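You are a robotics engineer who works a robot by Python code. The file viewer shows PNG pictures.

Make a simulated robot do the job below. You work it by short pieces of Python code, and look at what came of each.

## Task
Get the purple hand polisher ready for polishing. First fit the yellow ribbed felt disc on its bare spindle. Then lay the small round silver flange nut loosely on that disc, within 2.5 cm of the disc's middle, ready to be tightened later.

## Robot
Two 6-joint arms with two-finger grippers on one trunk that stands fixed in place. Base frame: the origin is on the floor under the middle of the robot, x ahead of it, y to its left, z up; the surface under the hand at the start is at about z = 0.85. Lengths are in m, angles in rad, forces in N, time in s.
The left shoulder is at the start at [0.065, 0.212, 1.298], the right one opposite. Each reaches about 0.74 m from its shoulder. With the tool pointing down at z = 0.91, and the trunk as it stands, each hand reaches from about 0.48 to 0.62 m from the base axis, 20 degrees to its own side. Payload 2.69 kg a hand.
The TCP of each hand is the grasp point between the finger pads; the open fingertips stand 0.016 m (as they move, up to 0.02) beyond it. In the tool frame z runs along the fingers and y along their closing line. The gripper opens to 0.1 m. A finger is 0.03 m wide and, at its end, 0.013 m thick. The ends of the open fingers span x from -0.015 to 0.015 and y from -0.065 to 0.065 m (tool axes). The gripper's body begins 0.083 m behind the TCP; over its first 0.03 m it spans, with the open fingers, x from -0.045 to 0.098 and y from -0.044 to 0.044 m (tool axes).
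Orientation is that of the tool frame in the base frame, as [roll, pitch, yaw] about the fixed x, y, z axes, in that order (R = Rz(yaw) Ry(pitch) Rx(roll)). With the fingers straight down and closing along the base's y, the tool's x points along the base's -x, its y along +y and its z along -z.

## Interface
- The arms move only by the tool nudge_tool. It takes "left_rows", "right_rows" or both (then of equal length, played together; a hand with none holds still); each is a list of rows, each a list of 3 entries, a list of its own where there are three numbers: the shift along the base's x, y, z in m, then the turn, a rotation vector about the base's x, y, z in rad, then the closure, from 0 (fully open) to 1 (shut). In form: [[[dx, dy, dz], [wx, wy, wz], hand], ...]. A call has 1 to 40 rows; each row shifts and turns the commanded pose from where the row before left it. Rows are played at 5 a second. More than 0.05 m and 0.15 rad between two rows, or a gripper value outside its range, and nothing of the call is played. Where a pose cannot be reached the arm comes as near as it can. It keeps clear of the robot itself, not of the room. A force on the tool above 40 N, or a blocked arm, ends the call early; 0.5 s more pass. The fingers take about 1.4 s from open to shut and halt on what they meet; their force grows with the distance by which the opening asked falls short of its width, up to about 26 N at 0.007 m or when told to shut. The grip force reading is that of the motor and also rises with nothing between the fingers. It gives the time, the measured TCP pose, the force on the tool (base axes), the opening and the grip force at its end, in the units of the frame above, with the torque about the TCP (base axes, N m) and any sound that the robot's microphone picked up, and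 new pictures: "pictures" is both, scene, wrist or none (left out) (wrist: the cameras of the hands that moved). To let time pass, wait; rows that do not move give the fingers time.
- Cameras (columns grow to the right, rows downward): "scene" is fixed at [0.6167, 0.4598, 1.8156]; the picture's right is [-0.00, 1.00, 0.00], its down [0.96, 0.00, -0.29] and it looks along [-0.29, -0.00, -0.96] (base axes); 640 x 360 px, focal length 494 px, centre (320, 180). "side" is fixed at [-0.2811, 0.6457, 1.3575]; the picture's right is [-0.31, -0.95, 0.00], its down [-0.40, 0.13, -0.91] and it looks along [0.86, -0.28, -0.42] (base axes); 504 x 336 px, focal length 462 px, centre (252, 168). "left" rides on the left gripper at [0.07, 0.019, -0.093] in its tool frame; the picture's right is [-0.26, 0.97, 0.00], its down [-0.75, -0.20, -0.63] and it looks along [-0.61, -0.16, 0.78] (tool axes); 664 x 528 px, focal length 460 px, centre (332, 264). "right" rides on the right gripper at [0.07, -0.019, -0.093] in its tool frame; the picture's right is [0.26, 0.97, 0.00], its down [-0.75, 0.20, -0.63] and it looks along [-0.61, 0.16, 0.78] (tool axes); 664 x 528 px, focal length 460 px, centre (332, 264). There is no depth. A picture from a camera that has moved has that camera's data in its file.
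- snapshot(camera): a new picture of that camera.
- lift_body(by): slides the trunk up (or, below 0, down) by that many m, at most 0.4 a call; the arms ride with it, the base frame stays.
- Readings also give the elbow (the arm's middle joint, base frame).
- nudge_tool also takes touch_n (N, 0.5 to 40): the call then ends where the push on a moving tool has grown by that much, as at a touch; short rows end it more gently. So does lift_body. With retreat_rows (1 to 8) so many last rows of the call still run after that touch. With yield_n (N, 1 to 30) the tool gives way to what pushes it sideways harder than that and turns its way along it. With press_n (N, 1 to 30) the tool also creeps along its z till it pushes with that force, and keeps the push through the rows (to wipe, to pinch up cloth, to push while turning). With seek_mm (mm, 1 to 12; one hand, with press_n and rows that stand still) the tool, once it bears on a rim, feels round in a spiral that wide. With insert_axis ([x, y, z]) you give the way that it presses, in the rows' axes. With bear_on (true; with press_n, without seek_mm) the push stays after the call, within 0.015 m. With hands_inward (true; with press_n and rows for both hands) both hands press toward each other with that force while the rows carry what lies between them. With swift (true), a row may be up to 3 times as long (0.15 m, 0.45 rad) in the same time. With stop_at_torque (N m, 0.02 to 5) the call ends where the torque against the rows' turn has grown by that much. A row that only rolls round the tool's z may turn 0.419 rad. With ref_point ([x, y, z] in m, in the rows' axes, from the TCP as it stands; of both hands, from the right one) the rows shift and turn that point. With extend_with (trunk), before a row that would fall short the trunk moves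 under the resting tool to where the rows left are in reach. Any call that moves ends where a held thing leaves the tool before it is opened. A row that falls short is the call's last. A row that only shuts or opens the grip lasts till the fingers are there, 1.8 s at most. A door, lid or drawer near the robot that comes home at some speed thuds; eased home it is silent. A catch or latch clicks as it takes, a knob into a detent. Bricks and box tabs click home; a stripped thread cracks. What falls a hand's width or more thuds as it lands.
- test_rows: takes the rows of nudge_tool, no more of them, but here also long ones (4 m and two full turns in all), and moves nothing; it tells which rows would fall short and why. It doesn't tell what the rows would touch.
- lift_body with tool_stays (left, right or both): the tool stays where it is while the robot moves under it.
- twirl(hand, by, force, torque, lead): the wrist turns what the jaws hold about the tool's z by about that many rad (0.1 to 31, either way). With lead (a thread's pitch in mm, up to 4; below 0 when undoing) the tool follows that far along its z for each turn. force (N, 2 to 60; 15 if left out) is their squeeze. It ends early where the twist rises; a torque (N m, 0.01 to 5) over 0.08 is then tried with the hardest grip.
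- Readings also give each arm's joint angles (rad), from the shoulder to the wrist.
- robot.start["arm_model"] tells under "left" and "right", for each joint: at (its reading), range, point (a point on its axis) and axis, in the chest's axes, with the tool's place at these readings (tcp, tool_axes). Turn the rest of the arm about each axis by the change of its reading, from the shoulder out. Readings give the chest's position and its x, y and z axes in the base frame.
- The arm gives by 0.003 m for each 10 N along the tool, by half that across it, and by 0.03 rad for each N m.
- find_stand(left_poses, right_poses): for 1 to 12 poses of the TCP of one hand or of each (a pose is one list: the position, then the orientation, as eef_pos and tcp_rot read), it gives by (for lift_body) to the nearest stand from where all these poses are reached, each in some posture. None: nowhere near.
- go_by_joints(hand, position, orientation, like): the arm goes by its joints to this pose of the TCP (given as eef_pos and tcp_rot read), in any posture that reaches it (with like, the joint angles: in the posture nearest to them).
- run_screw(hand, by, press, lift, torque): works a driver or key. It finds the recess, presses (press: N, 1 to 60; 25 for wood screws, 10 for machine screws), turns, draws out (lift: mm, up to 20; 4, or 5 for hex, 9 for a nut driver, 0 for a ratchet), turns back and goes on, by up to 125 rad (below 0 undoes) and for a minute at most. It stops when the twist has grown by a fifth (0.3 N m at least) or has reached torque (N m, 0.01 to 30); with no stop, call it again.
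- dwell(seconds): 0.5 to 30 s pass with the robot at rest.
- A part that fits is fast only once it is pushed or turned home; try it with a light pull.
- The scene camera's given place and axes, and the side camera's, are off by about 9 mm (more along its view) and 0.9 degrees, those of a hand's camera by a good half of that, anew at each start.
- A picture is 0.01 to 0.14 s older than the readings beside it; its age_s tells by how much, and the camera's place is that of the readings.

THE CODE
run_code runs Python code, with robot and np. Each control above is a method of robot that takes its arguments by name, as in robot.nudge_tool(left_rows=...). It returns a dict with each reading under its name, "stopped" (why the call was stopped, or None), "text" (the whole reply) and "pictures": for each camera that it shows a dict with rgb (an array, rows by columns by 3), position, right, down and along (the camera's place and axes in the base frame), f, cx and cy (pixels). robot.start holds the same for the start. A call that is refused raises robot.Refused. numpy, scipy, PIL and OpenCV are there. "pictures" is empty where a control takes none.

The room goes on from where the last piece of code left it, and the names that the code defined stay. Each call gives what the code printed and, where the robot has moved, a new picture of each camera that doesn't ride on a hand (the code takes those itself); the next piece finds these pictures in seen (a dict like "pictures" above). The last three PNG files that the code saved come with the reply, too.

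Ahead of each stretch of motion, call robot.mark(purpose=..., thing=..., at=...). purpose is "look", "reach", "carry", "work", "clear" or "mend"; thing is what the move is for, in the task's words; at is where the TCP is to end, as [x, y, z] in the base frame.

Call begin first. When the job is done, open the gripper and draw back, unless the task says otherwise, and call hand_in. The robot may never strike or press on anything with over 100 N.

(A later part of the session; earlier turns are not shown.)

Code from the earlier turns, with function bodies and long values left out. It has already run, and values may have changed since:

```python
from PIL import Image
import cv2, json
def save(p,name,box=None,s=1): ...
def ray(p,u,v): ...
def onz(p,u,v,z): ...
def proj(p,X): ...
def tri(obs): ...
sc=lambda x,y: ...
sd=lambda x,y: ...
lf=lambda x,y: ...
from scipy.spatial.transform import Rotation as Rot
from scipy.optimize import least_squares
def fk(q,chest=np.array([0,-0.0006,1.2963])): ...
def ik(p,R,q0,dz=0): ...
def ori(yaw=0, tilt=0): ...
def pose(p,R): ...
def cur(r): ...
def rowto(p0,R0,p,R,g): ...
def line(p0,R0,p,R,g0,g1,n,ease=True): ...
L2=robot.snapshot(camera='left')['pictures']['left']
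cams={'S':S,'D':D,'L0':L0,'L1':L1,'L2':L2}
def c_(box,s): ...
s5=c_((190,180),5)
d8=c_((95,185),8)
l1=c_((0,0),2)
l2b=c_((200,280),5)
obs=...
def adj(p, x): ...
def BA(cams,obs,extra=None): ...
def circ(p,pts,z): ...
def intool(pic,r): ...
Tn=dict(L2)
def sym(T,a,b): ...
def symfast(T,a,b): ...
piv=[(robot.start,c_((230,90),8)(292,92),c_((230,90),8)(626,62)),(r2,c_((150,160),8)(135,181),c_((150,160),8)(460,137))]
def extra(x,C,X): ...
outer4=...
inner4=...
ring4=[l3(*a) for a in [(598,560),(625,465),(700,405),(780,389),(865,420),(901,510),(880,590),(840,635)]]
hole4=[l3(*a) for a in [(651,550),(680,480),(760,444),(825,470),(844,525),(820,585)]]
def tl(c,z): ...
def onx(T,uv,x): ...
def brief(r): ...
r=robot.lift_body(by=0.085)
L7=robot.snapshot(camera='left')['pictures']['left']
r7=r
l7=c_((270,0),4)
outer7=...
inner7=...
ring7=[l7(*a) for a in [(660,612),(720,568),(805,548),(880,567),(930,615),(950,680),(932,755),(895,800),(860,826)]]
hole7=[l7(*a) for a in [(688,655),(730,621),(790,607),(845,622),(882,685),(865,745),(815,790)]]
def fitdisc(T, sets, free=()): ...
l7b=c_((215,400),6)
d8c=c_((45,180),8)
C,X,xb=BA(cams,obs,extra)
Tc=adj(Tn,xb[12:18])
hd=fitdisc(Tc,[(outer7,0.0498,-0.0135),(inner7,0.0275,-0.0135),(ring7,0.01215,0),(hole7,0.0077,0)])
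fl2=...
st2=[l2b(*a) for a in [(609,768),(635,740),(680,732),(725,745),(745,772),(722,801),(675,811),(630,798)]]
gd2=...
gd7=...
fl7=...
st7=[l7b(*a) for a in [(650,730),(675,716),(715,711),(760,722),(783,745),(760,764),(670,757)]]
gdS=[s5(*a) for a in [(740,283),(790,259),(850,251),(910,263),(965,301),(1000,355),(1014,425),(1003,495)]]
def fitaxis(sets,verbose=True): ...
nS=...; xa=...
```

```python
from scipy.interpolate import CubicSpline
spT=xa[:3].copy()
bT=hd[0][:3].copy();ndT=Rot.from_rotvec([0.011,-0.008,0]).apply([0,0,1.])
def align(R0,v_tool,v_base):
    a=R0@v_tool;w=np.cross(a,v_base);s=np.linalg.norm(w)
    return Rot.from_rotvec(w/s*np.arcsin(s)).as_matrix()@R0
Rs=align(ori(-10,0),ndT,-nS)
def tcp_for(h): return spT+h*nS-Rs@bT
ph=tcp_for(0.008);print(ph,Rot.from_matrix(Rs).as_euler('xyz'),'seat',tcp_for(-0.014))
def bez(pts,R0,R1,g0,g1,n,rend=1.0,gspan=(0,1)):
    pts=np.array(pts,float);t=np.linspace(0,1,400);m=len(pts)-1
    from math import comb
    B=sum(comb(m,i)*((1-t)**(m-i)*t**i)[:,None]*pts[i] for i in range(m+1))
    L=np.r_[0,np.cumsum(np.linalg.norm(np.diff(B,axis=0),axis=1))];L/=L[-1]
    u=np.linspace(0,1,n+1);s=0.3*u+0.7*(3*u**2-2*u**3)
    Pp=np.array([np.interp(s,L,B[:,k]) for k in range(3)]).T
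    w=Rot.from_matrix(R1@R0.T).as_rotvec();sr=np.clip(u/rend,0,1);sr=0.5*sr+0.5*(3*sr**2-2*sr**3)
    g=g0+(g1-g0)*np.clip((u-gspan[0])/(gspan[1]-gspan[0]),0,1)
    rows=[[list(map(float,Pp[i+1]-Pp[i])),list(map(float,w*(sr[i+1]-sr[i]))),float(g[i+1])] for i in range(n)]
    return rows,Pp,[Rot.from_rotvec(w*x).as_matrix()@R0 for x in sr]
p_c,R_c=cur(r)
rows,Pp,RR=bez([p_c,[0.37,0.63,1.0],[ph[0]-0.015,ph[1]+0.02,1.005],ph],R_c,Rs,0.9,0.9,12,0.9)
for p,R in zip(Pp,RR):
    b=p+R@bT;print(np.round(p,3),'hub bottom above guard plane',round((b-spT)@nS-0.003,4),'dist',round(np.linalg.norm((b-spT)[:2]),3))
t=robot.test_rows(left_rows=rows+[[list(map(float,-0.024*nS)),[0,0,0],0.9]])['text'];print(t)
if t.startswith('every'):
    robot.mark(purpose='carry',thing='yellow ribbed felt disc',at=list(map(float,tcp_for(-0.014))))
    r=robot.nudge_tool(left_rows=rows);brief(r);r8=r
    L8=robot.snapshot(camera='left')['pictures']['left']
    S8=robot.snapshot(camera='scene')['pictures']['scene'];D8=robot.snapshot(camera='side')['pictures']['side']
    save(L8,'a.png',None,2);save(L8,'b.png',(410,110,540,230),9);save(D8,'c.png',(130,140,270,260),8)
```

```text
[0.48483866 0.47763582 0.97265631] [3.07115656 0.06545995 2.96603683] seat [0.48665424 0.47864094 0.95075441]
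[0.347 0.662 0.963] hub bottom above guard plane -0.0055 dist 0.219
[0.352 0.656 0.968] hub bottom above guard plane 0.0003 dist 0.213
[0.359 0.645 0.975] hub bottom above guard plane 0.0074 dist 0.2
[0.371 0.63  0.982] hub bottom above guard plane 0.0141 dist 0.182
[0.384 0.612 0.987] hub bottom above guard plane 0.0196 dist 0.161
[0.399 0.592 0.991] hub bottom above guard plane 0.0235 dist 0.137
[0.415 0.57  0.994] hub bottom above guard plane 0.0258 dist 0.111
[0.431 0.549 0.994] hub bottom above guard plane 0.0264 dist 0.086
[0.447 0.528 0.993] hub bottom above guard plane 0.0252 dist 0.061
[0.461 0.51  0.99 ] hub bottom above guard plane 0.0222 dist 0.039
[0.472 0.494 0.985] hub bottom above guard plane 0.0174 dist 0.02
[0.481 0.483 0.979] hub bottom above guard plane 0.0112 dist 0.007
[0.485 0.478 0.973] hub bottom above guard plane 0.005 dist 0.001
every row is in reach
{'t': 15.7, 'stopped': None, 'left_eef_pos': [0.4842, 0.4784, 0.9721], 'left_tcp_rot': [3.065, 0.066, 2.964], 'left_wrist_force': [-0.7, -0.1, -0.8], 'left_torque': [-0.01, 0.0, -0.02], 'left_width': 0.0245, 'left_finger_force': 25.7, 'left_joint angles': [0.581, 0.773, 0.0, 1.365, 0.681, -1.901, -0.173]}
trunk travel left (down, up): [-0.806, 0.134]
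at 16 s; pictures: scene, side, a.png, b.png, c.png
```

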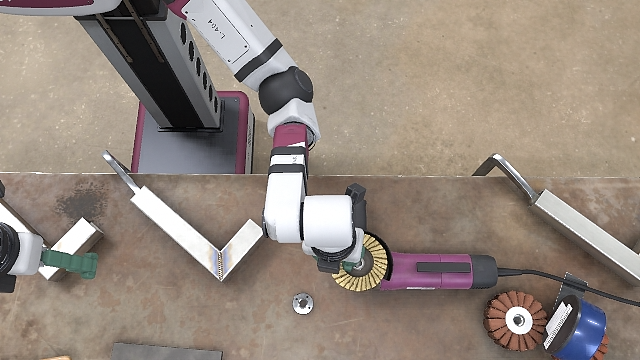

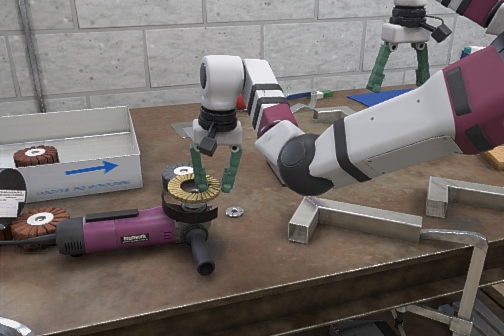

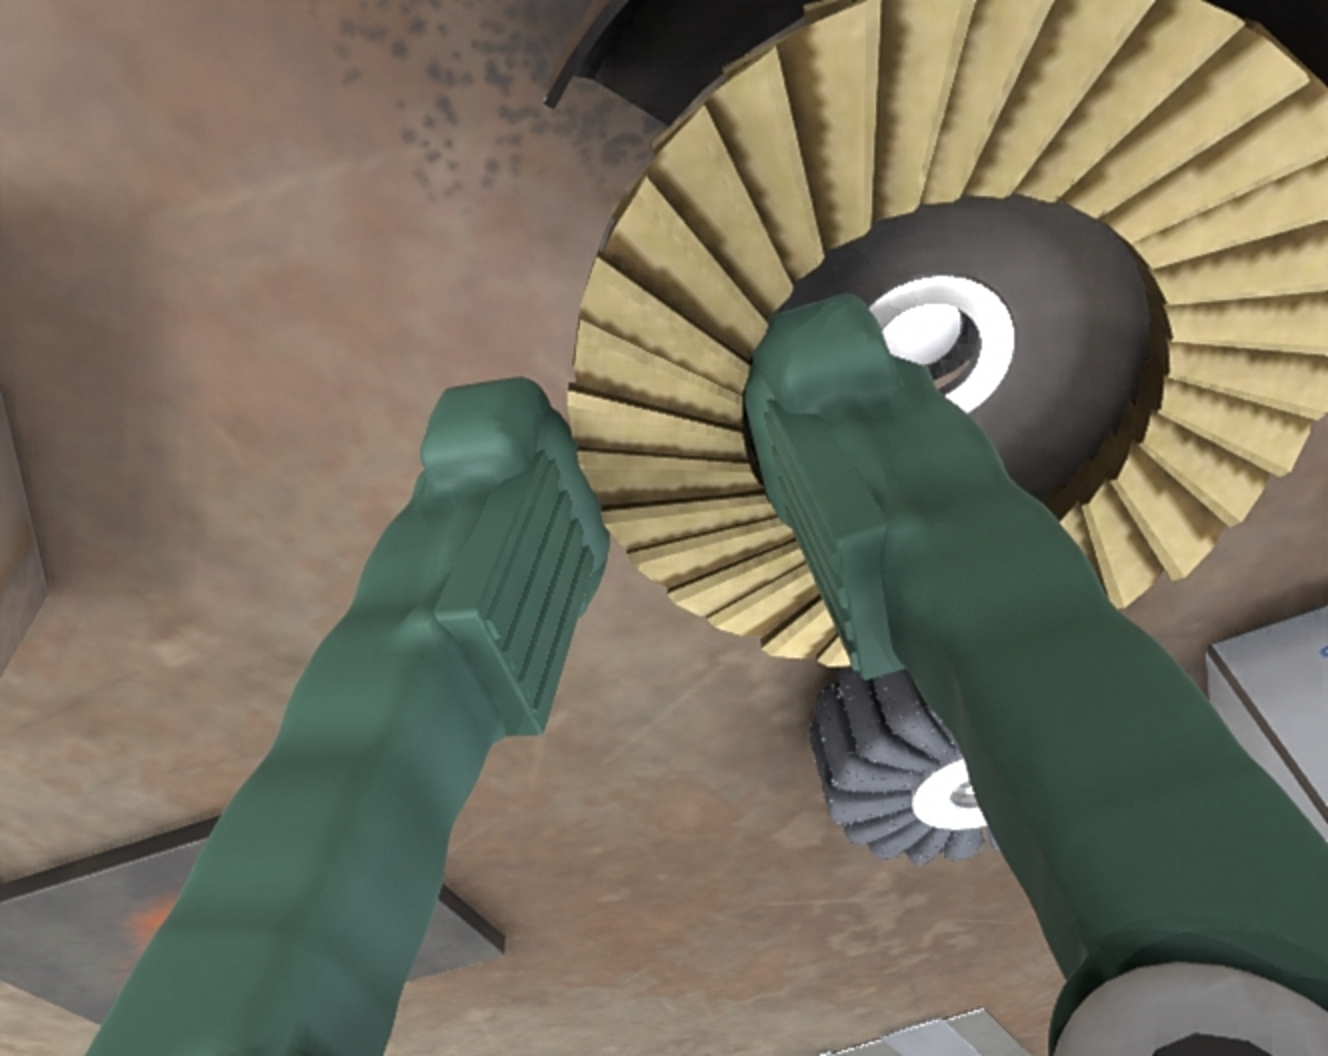

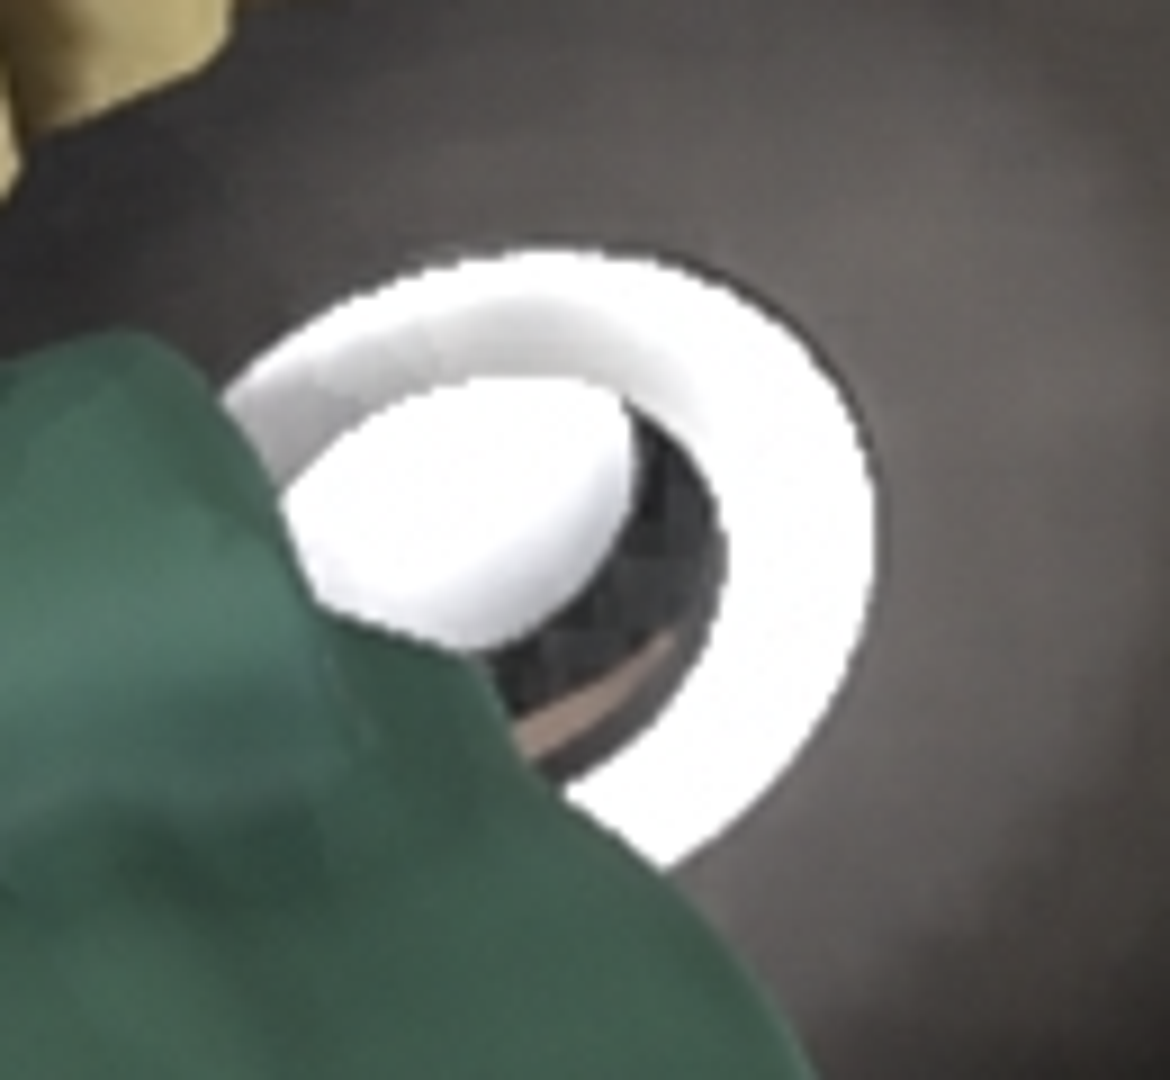

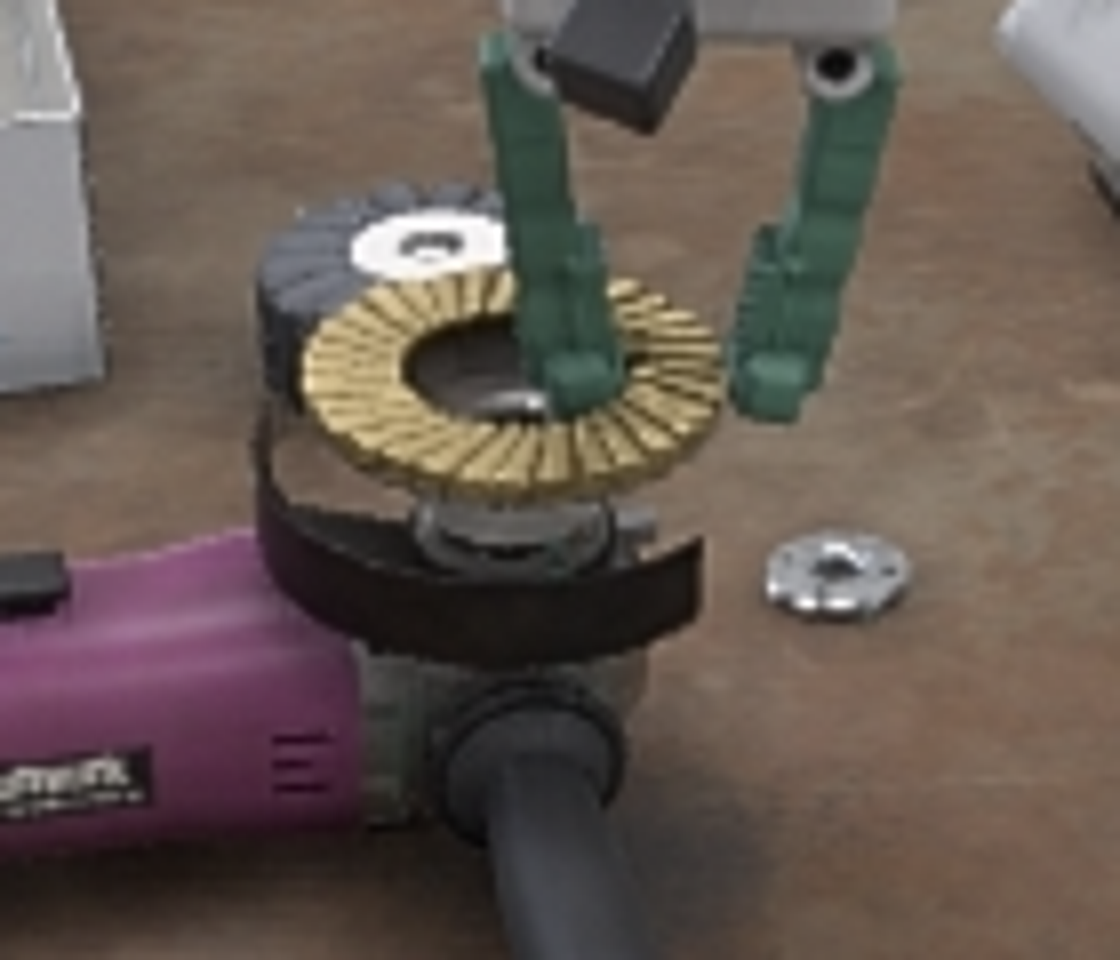

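```python
l8=c_((410,110),9)
st8=[l8(*a) for a in [(625,410),(636,460),(622,535),(575,600),(520,637),(470,650),(400,632)]]
p8,R8=cur(r8);nT=R8.T@(-nS);print('axis in tool',nT,'pred tip in tool',R8.T@(spT-p8),'bore',bT)
def fitc(T,pts,n,c0,R_=None):
    u=np.cross(n,[0,1,0]);u/=np.linalg.norm(u);v=np.cross(n,u)
    Q=[]
    for a in pts:
        o,d=ray(T,*a);P=o+d*((c0-o)@n)/(d@n);Q.append([(P-c0)@u,(P-c0)@v])
    Q=np.array(Q)
    s=least_squares(lambda x:1e3*(np.linalg.norm(Q-x[:2],axis=1)-(R_ or x[2])),[0,0,0.006],x_scale=0.001)
    return np.round(s.x[0]*u+s.x[1]*v,4),round(R_ or s.x[2],4),round(np.std(s.fun),3)
for h in(0.006,0.007,0.008,0.009):
    print(h,fitc(Tc,st8,nT,bT+h*nT),fitc(Tc,st8,nT,bT+h*nT,0.0062))
hole8=[l8(*a) for a in [(283,495),(360,420),(450,385),(540,377),(625,400),(695,465),(727,560),(700,670),(640,745),(570,790)]]
print('bore',fitc(Tc,hole8,nT,bT),fitc(Tc,ring7,nT,bT))
print('guard end pred',proj(Tc,R8.T@(X['guard2']-p8)),l1(548,104))
```

```text
axis in tool [-0.00733979 -0.01700641  0.99982844] pred tip in tool [-0.0020661   0.03621274  0.0332703 ] bore [-0.0013  0.0371  0.0256]
0.006 (array([0.0005, 0.0015, 0.    ]), np.float64(0.0051), np.float64(0.136)) (array([0.0015, 0.0006, 0.    ]), 0.0062, np.float64(0.361))
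0.007 (array([-0.0001,  0.0016,  0.    ]), np.float64(0.0052), np.float64(0.137)) (array([0.0009, 0.0008, 0.    ]), 0.0062, np.float64(0.352))
0.008 (array([-0.0006,  0.0018,  0.    ]), np.float64(0.0052), np.float64(0.138)) (array([0.0003, 0.001 , 0.    ]), 0.0062, np.float64(0.343))
0.009 (array([-0.0012,  0.002 ,  0.    ]), np.float64(0.0053), np.float64(0.139)) (array([-0.0003,  0.0012,  0.    ]), 0.0062, np.float64(0.333))
bore (array([ 0.0002, -0.0002, -0.    ]), np.float64(0.0079), np.float64(0.072)) (array([-0.0002, -0.    , -0.    ]), np.float64(0.0124), np.float64(0.129))
guard end pred [272.74711646  61.9240674 ] (274.0, 52.0)
at 16 s; pictures: none, as the robot has not moved
```

```python
im=np.array(Image.fromarray(L8['rgb']).crop((250,0,530,230)).resize((1400,1150),Image.BICUBIC))
im=np.clip((im/255)**0.7*255,0,255).astype(np.uint8)
u=np.cross(nS,[0,1,0]);u/=np.linalg.norm(u);v=np.cross(nS,u)
def drawc(im,T,c,R_,col,box,s,conv=lambda P:P):
    for a in np.linspace(0,2*np.pi,90):
        P=conv(c+R_*(np.cos(a)*u+np.sin(a)*v));q=(proj(T,P)-box)*s
        cv2.circle(im,(int(q[0]),int(q[1])),2,col,-1)
cv=lambda P:R8.T@(P-p8)
drawc(im,Tc,spT,0.0061,(255,0,0),(250,0),5,cv);drawc(im,Tc,spT+0.0003*nS,0.0614,(255,0,0),(250,0),5,cv);drawc(im,Tc,spT-0.0167*nS,0.0204,(0,100,255),(250,0),5,cv)
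save(im,'a.png')
im=np.array(Image.fromarray(L2['rgb']).crop((260,320,490,470)).resize((1380,900),Image.BICUBIC))
drawc(im,C['L2'],spT,0.0061,(255,0,0),(260,320),6);drawc(im,C['L2'],spT+0.0003*nS,0.0614,(255,0,0),(260,320),6);drawc(im,C['L2'],spT-0.0167*nS,0.0204,(0,100,255),(260,320),6)
save(im,'b.png')
```

```text
at 16 s; pictures: a.png, b.png
```

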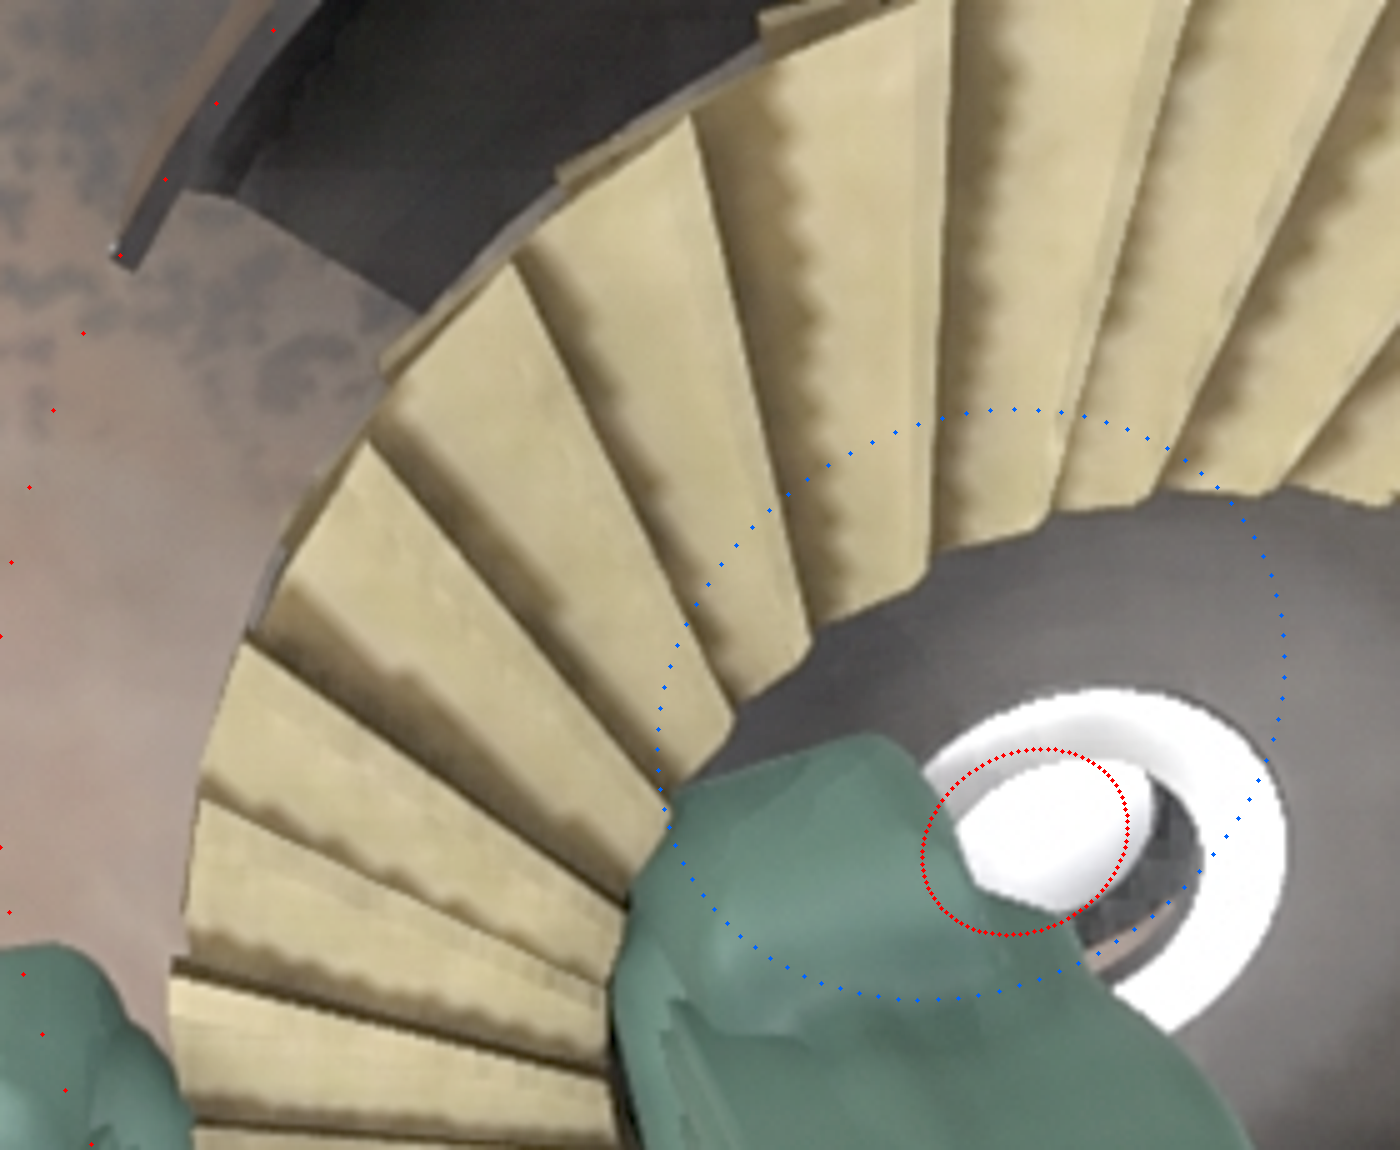

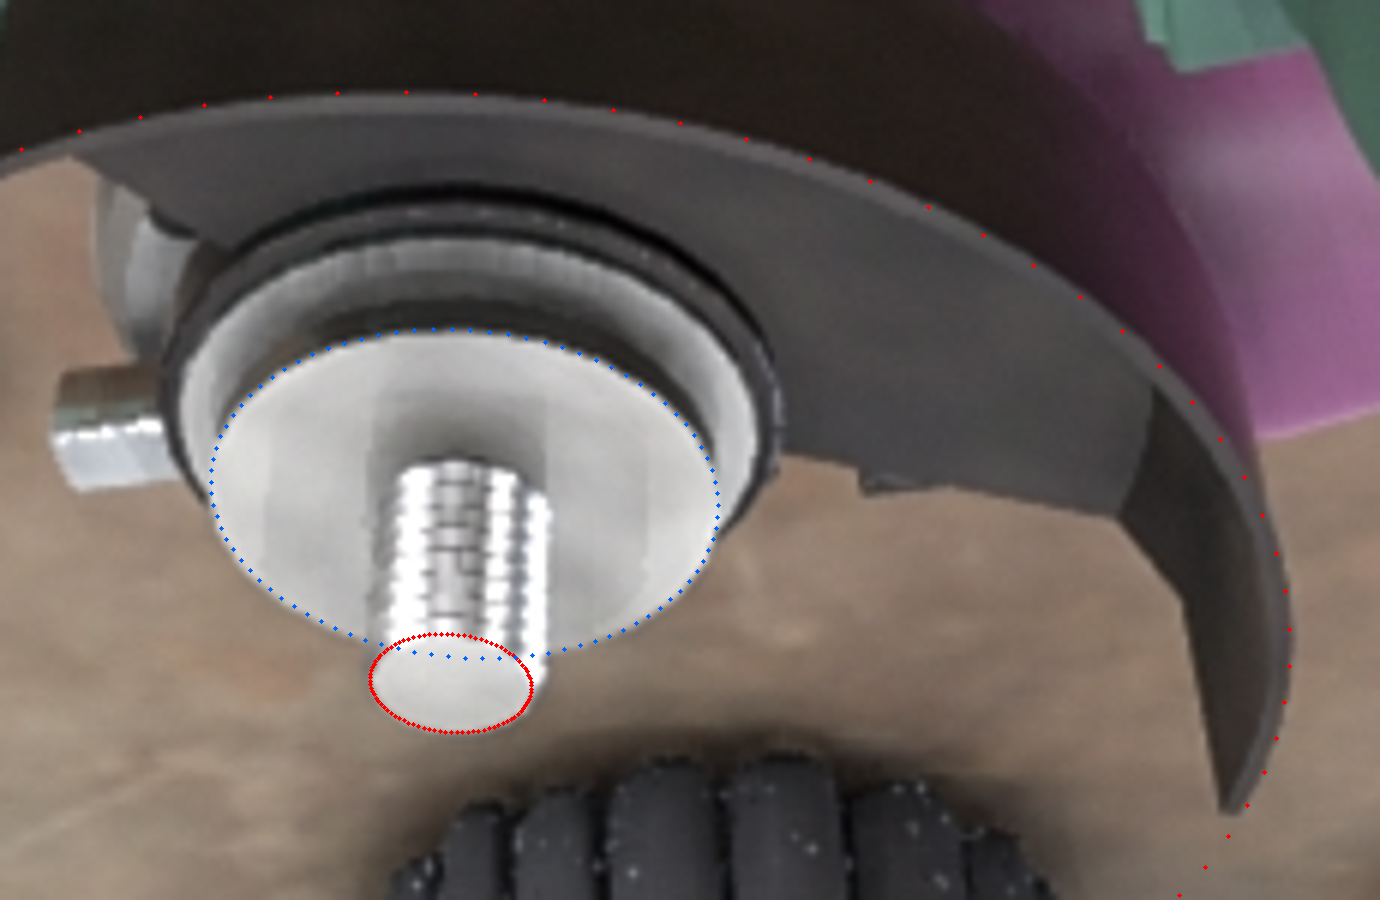

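```python
corr=R8@np.array([0.0007,0.0009,0])
steps=[0.001,0.0015,0.0015,0.0015,0.0015,0.0015,0.002,0.002,0.002,0.002,0.0015,0.001,0.001,0.001,0.001,0.001,0.001]
rows=[[list(map(float,-s*nS+(corr if i==0 else 0))),[0,0,0],0.9] for i,s in enumerate(steps)]
print(sum(steps))
robot.mark(purpose='carry',thing='yellow ribbed felt disc onto the spindle',at=list(map(float,p8+corr-0.022*nS)))
r=robot.nudge_tool(left_rows=rows,touch_n=3);brief(r);r9=r
print('travel',(p8-cur(r)[0])@nS)
L9=robot.snapshot(camera='left')['pictures']['left']
D9=robot.snapshot(camera='side')['pictures']['side']
save(L9,'a.png',None,2);save(L9,'b.png',(410,110,540,230),9);save(D9,'c.png',(130,140,270,260),8)
```

```text
0.024
{'t': 17.4, 'stopped': "stopped in row 6 (left hand): the force on the tool changed by as much as was asked; the commanded pose now lies on the row's line, as far along as the tool got", 'left_eef_pos': [0.4833, 0.4795, 0.9691], 'left_tcp_rot': [3.065, 0.064, 2.964], 'left_wrist_force': [-0.5, -0.1, -0.4], 'left_torque': [-0.01, -0.02, -0.01], 'left_width': 0.0245, 'left_finger_force': 26.0, 'left_joint angles': [0.574, 0.775, 0.0, 1.358, 0.681, -1.89, -0.18]}
trunk travel left (down, up): [-0.805, 0.135]
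stopped in row 6 (left hand): the force on the tool changed by as much as was asked; the commanded pose now lies on the row's line, as far along as the tool got
travel 0.0029626059287777375
at 17 s; pictures: scene, side, a.png, b.png, c.png
```

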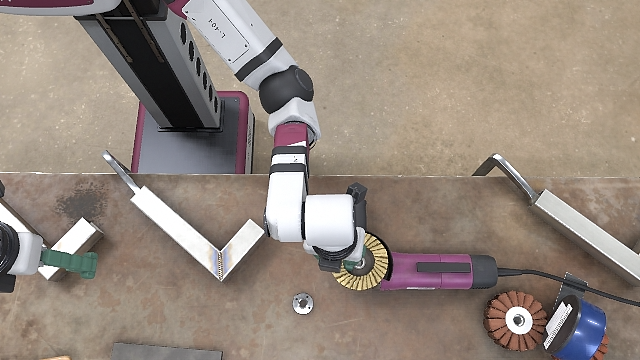

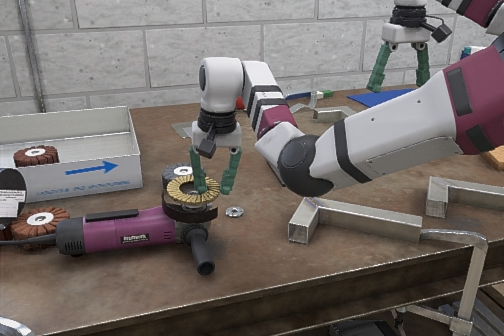

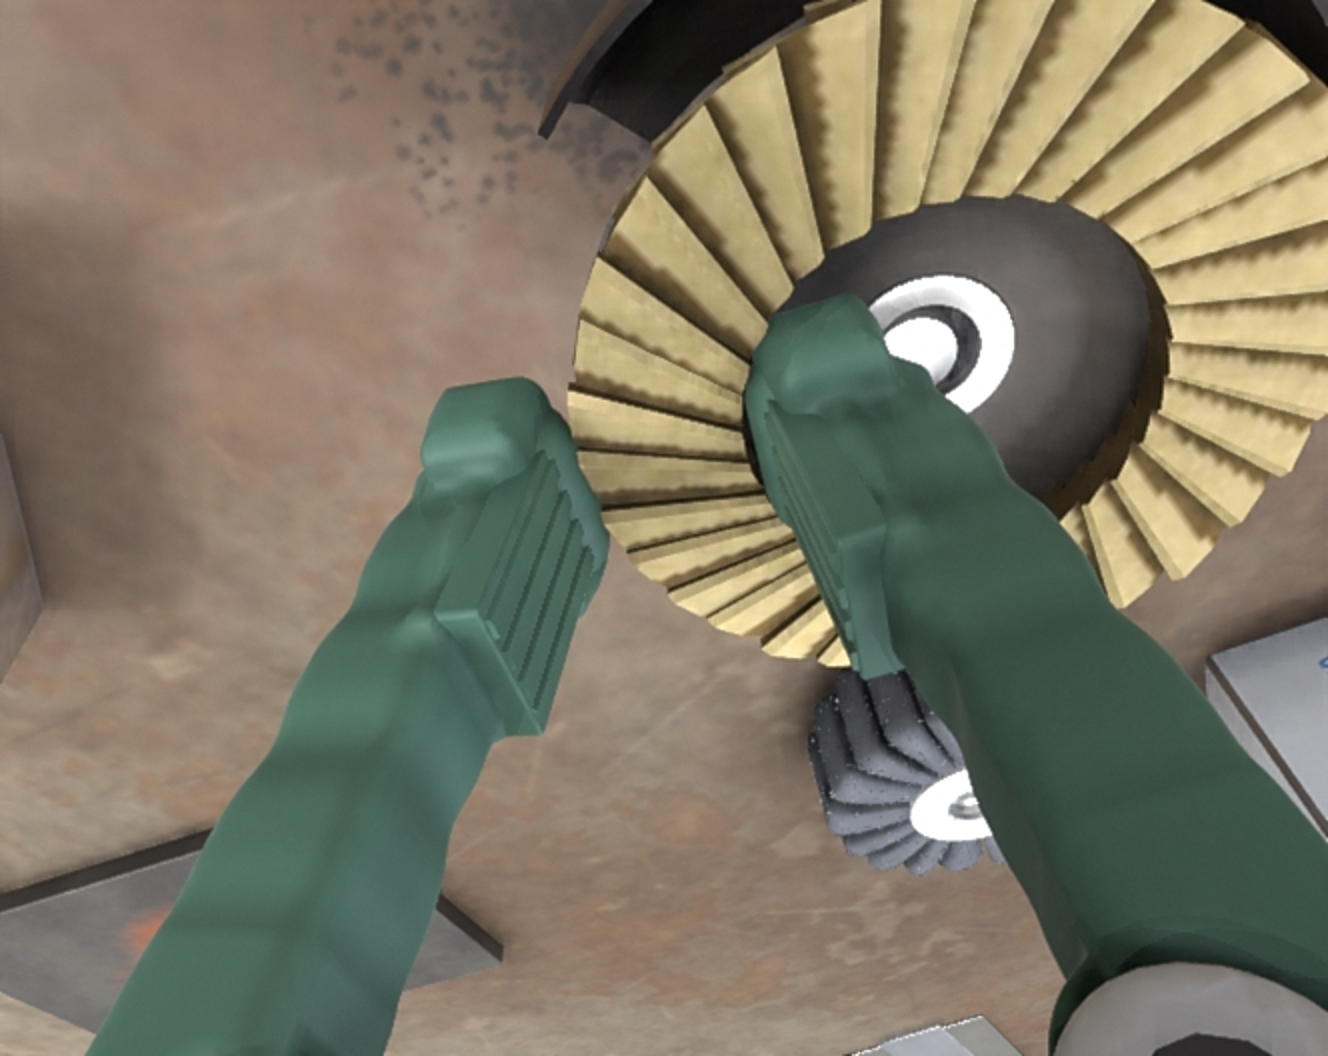

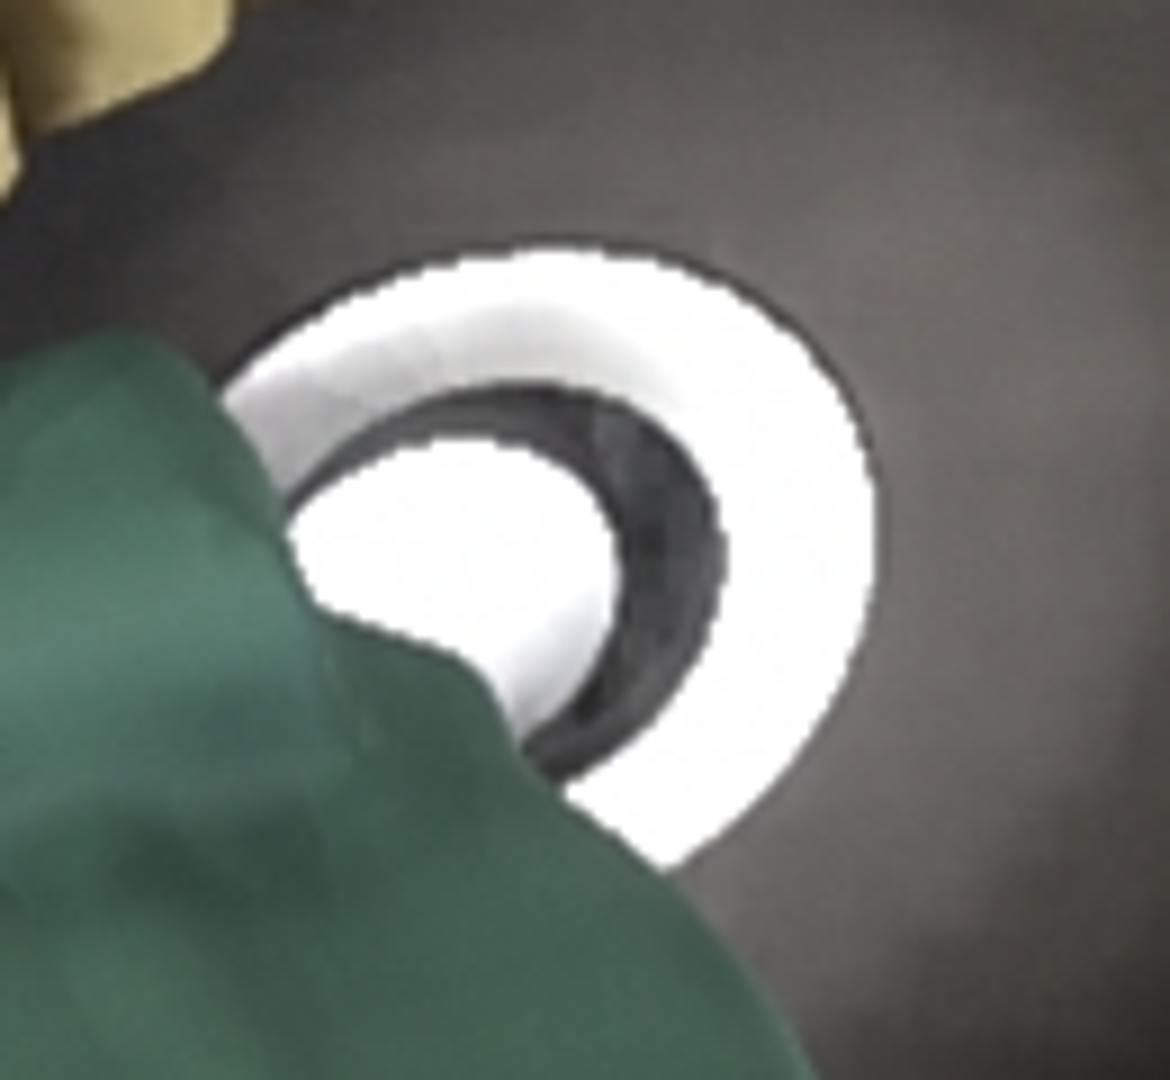

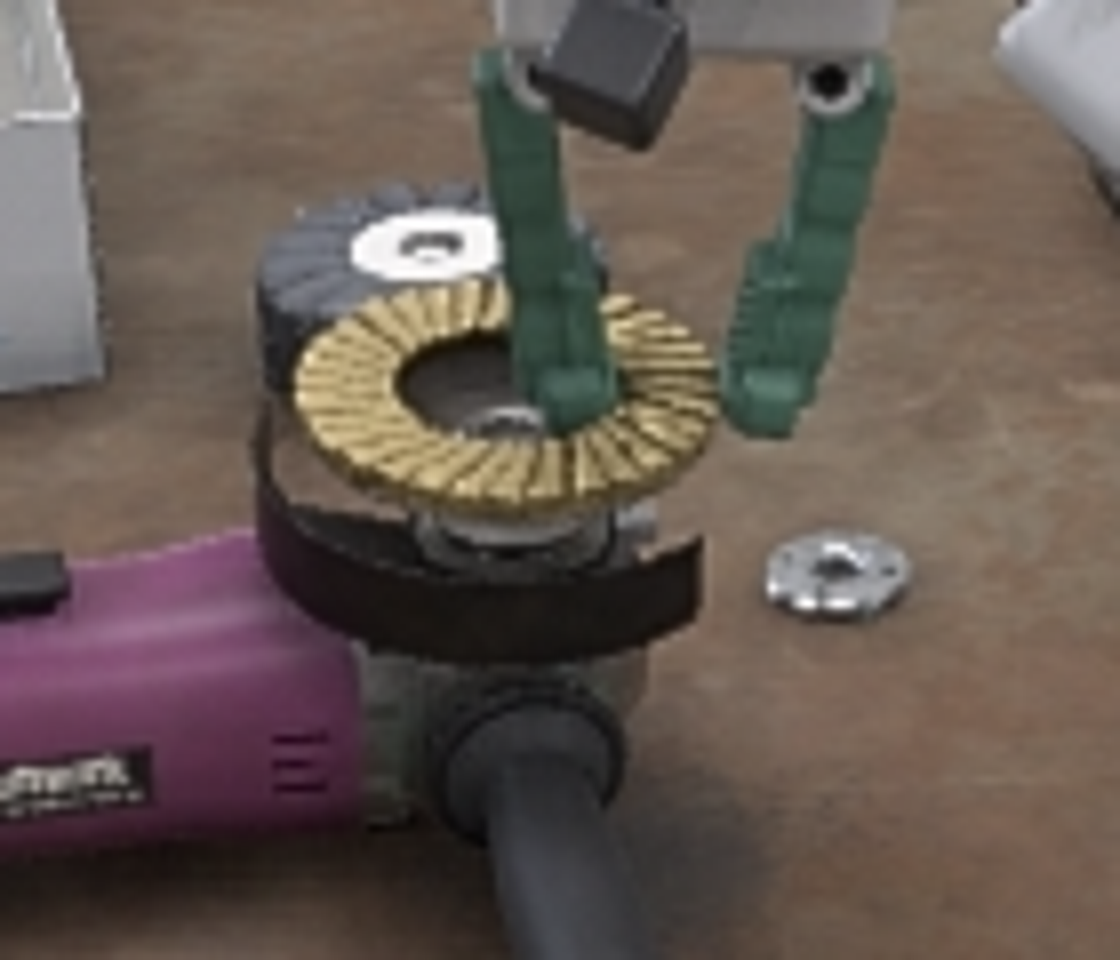

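```python
st9=[l8(*a) for a in [(292,523),(340,475),(400,446),(470,436),(540,452),(595,495),(621,570),(606,650),(570,705),(525,740)]]
for h in(0.002,0.003,0.004,0.005):
    print(h,fitc(Tc,st9,nT,bT+h*nT))
p9,R9=cur(r9);print(R8.T@(p9-p8))
for h in(0.006,0.007,0.008):
    print(h,fitc(Tc,st8,nT,bT+h*nT,0.0060))
print(np.round(onx(Tc,l1(548,104),0.0385),4),np.round(onx(Tc,l1(543,134),0.037),4))
for z in (0.031,0.033):
    for a in (l1(548,104),l1(543,134)):
        o,d=ray(Tc,*a);print(z,np.round(o+d*(z-o[2])/d[2],4))
```

```text
0.002 (array([-0.0007, -0.0011, -0.    ]), np.float64(0.0061), np.float64(0.059))
0.003 (array([-0.0013, -0.0009, -0.    ]), np.float64(0.0061), np.float64(0.06))
0.004 (array([-0.0018, -0.0008, -0.    ]), np.float64(0.0062), np.float64(0.06))
0.005 (array([-0.0024, -0.0006, -0.    ]), np.float64(0.0062), np.float64(0.061))
[0.00127568 0.00069739 0.00298434]
0.006 (array([0.0013, 0.0007, 0.    ]), 0.006, np.float64(0.312))
0.007 (array([0.0007, 0.001 , 0.    ]), 0.006, np.float64(0.302))
0.008 (array([0.0001, 0.0012, 0.    ]), 0.006, np.float64(0.292))
[ 0.0385 -0.0092  0.054 ] [ 0.037  -0.0094  0.0441]
0.031 [ 0.0433 -0.0051  0.031 ]
0.031 [ 0.0401 -0.0069  0.031 ]
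0.033 [ 0.0429 -0.0055  0.033 ]
0.033 [ 0.0396 -0.0073  0.033 ]
at 17 s; pictures: none, as the robot has not moved
```

```python
corr=R9@np.array([-0.0014,-0.0008,0])
r=robot.nudge_tool(left_rows=[[list(map(float,corr)),[0,0,0],0.9]]);brief(r);r10=r
L10=robot.snapshot(camera='left')['pictures']['left']
save(L10,'b.png',(410,110,540,230),9)
def tipedge(pic,c=(466,170),thr=170):
    g=pic['rgb'].astype(float).mean(2);from scipy.ndimage import map_coordinates
    out=[]
    for a in np.radians(np.arange(-150,41,10)):
        rr=np.arange(3,30,0.1);U=c[0]+rr*np.cos(a);V=c[1]+rr*np.sin(a)
        val=map_coordinates(g,[V-0.5,U-0.5],order=1);i=np.argmax(val<thr)
        if i>0 and val[i:i+25].min()<120: out.append((U[i],V[i]))
    return out
for pic in (L9,L10):
    e=tipedge(pic,(462,171));print(len(e),[fitc(Tc,e,nT,bT+h*nT) for h in (0.003,0.004)])
```

```text
{'t': 17.8, 'stopped': None, 'left_eef_pos': [0.484, 0.4799, 0.9691], 'left_tcp_rot': [3.063, 0.064, 2.966], 'left_wrist_force': [-0.2, -0.6, 0.6], 'left_torque': [0.03, 0.01, 0.03], 'left_width': 0.0245, 'left_finger_force': 26.0, 'left_joint angles': [0.578, 0.77, 0.0, 1.358, 0.675, -1.892, -0.178]}
trunk travel left (down, up): [-0.805, 0.135]
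20 [(array([-0.0011, -0.0009, -0.    ]), np.float64(0.0059), np.float64(0.045)), (array([-0.0017, -0.0007, -0.    ]), np.float64(0.006), np.float64(0.045))]
20 [(array([-0.0008, -0.0008, -0.    ]), np.float64(0.006), np.float64(0.045)), (array([-0.0014, -0.0006, -0.    ]), np.float64(0.0061), np.float64(0.045))]
at 18 s; pictures: scene, side, b.png
```

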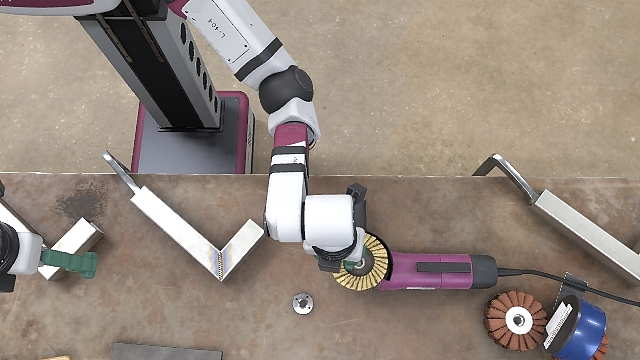

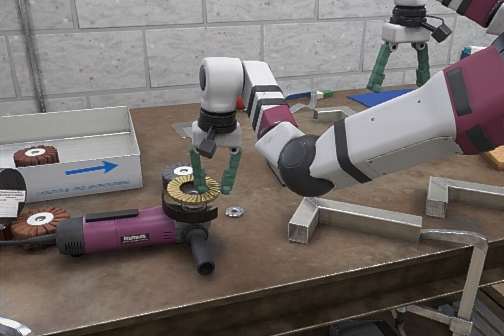

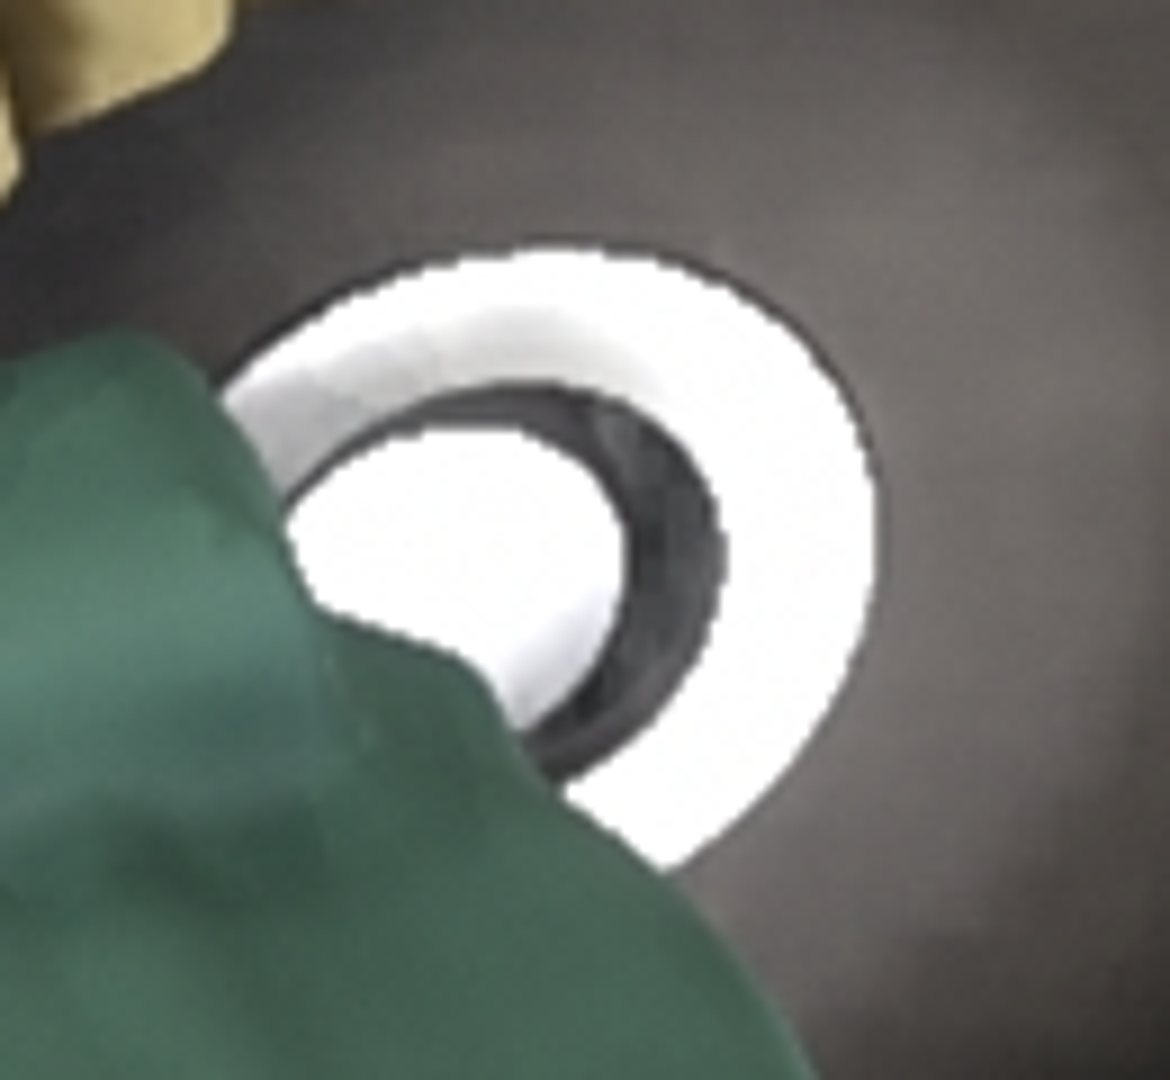

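```python
s_=robot.snapshot(camera='left');print(s_['text'],s_['taken'])
L11=s_['pictures']['left']
e=tipedge(L11,(462,171));print(len(e),[fitc(Tc,e,nT,bT+h*nT) for h in (0.003,0.004)],L11['position'],L10['position'],L9['position'],L8['position'])
```

```text
taken 
20 [(array([-0.0007, -0.0008, -0.    ]), np.float64(0.0059), np.float64(0.042)), (array([-0.0013, -0.0006, -0.    ]), np.float64(0.006), np.float64(0.042))] [0.4121 0.5032 1.0577] [0.4121 0.5032 1.0577] [0.4114 0.5039 1.0595] [0.4129 0.5029 1.0614]
at 18 s; pictures: none, as the robot has not moved
```

```python
p10,R10=cur(r10)
corr=R10@np.array([-0.0007,-0.0005,0])
steps=[0.0,0.0008,0.001,0.001,0.0015,0.002,0.002,0.002,0.002,0.0015,0.001,0.001,0.001,0.001,0.001,0.001,0.001]
rows=[[list(map(float,-s*nS+(corr if i==0 else 0))),[0,0,0],0.9] for i,s in enumerate(steps)]
print(sum(steps))
r=robot.nudge_tool(left_rows=rows,touch_n=3.5);brief(r);r12=r
print('travel',(p10-cur(r)[0])@nS)
L12=robot.snapshot(camera='left')['pictures']['left']
D12=robot.snapshot(camera='side')['pictures']['side']
save(L12,'a.png',None,2);save(L12,'b.png',(410,110,540,230),9);save(D12,'c.png',(130,140,270,260),8)
```

```text
0.0208
{'t': 21.4, 'stopped': "stopped in row 15 (left hand): the force on the tool changed by as much as was asked; the commanded pose now lies on the row's line, as far along as the tool got", 'left_eef_pos': [0.4859, 0.4794, 0.9549], 'left_tcp_rot': [3.066, 0.064, 2.963], 'left_wrist_force': [0.1, -0.2, -0.1], 'left_torque': [-0.07, 0.02, 0.0], 'left_width': 0.0245, 'left_finger_force': 25.5, 'left_joint angles': [0.572, 0.745, 0.0, 1.312, 0.649, -1.847, -0.204]}
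trunk travel left (down, up): [-0.805, 0.135]
heard: snap
stopped in row 15 (left hand): the force on the tool changed by as much as was asked; the commanded pose now lies on the row's line, as far along as the tool got
travel 0.01427063962568516
at 21 s; pictures: scene, side, a.png, b.png, c.png
```

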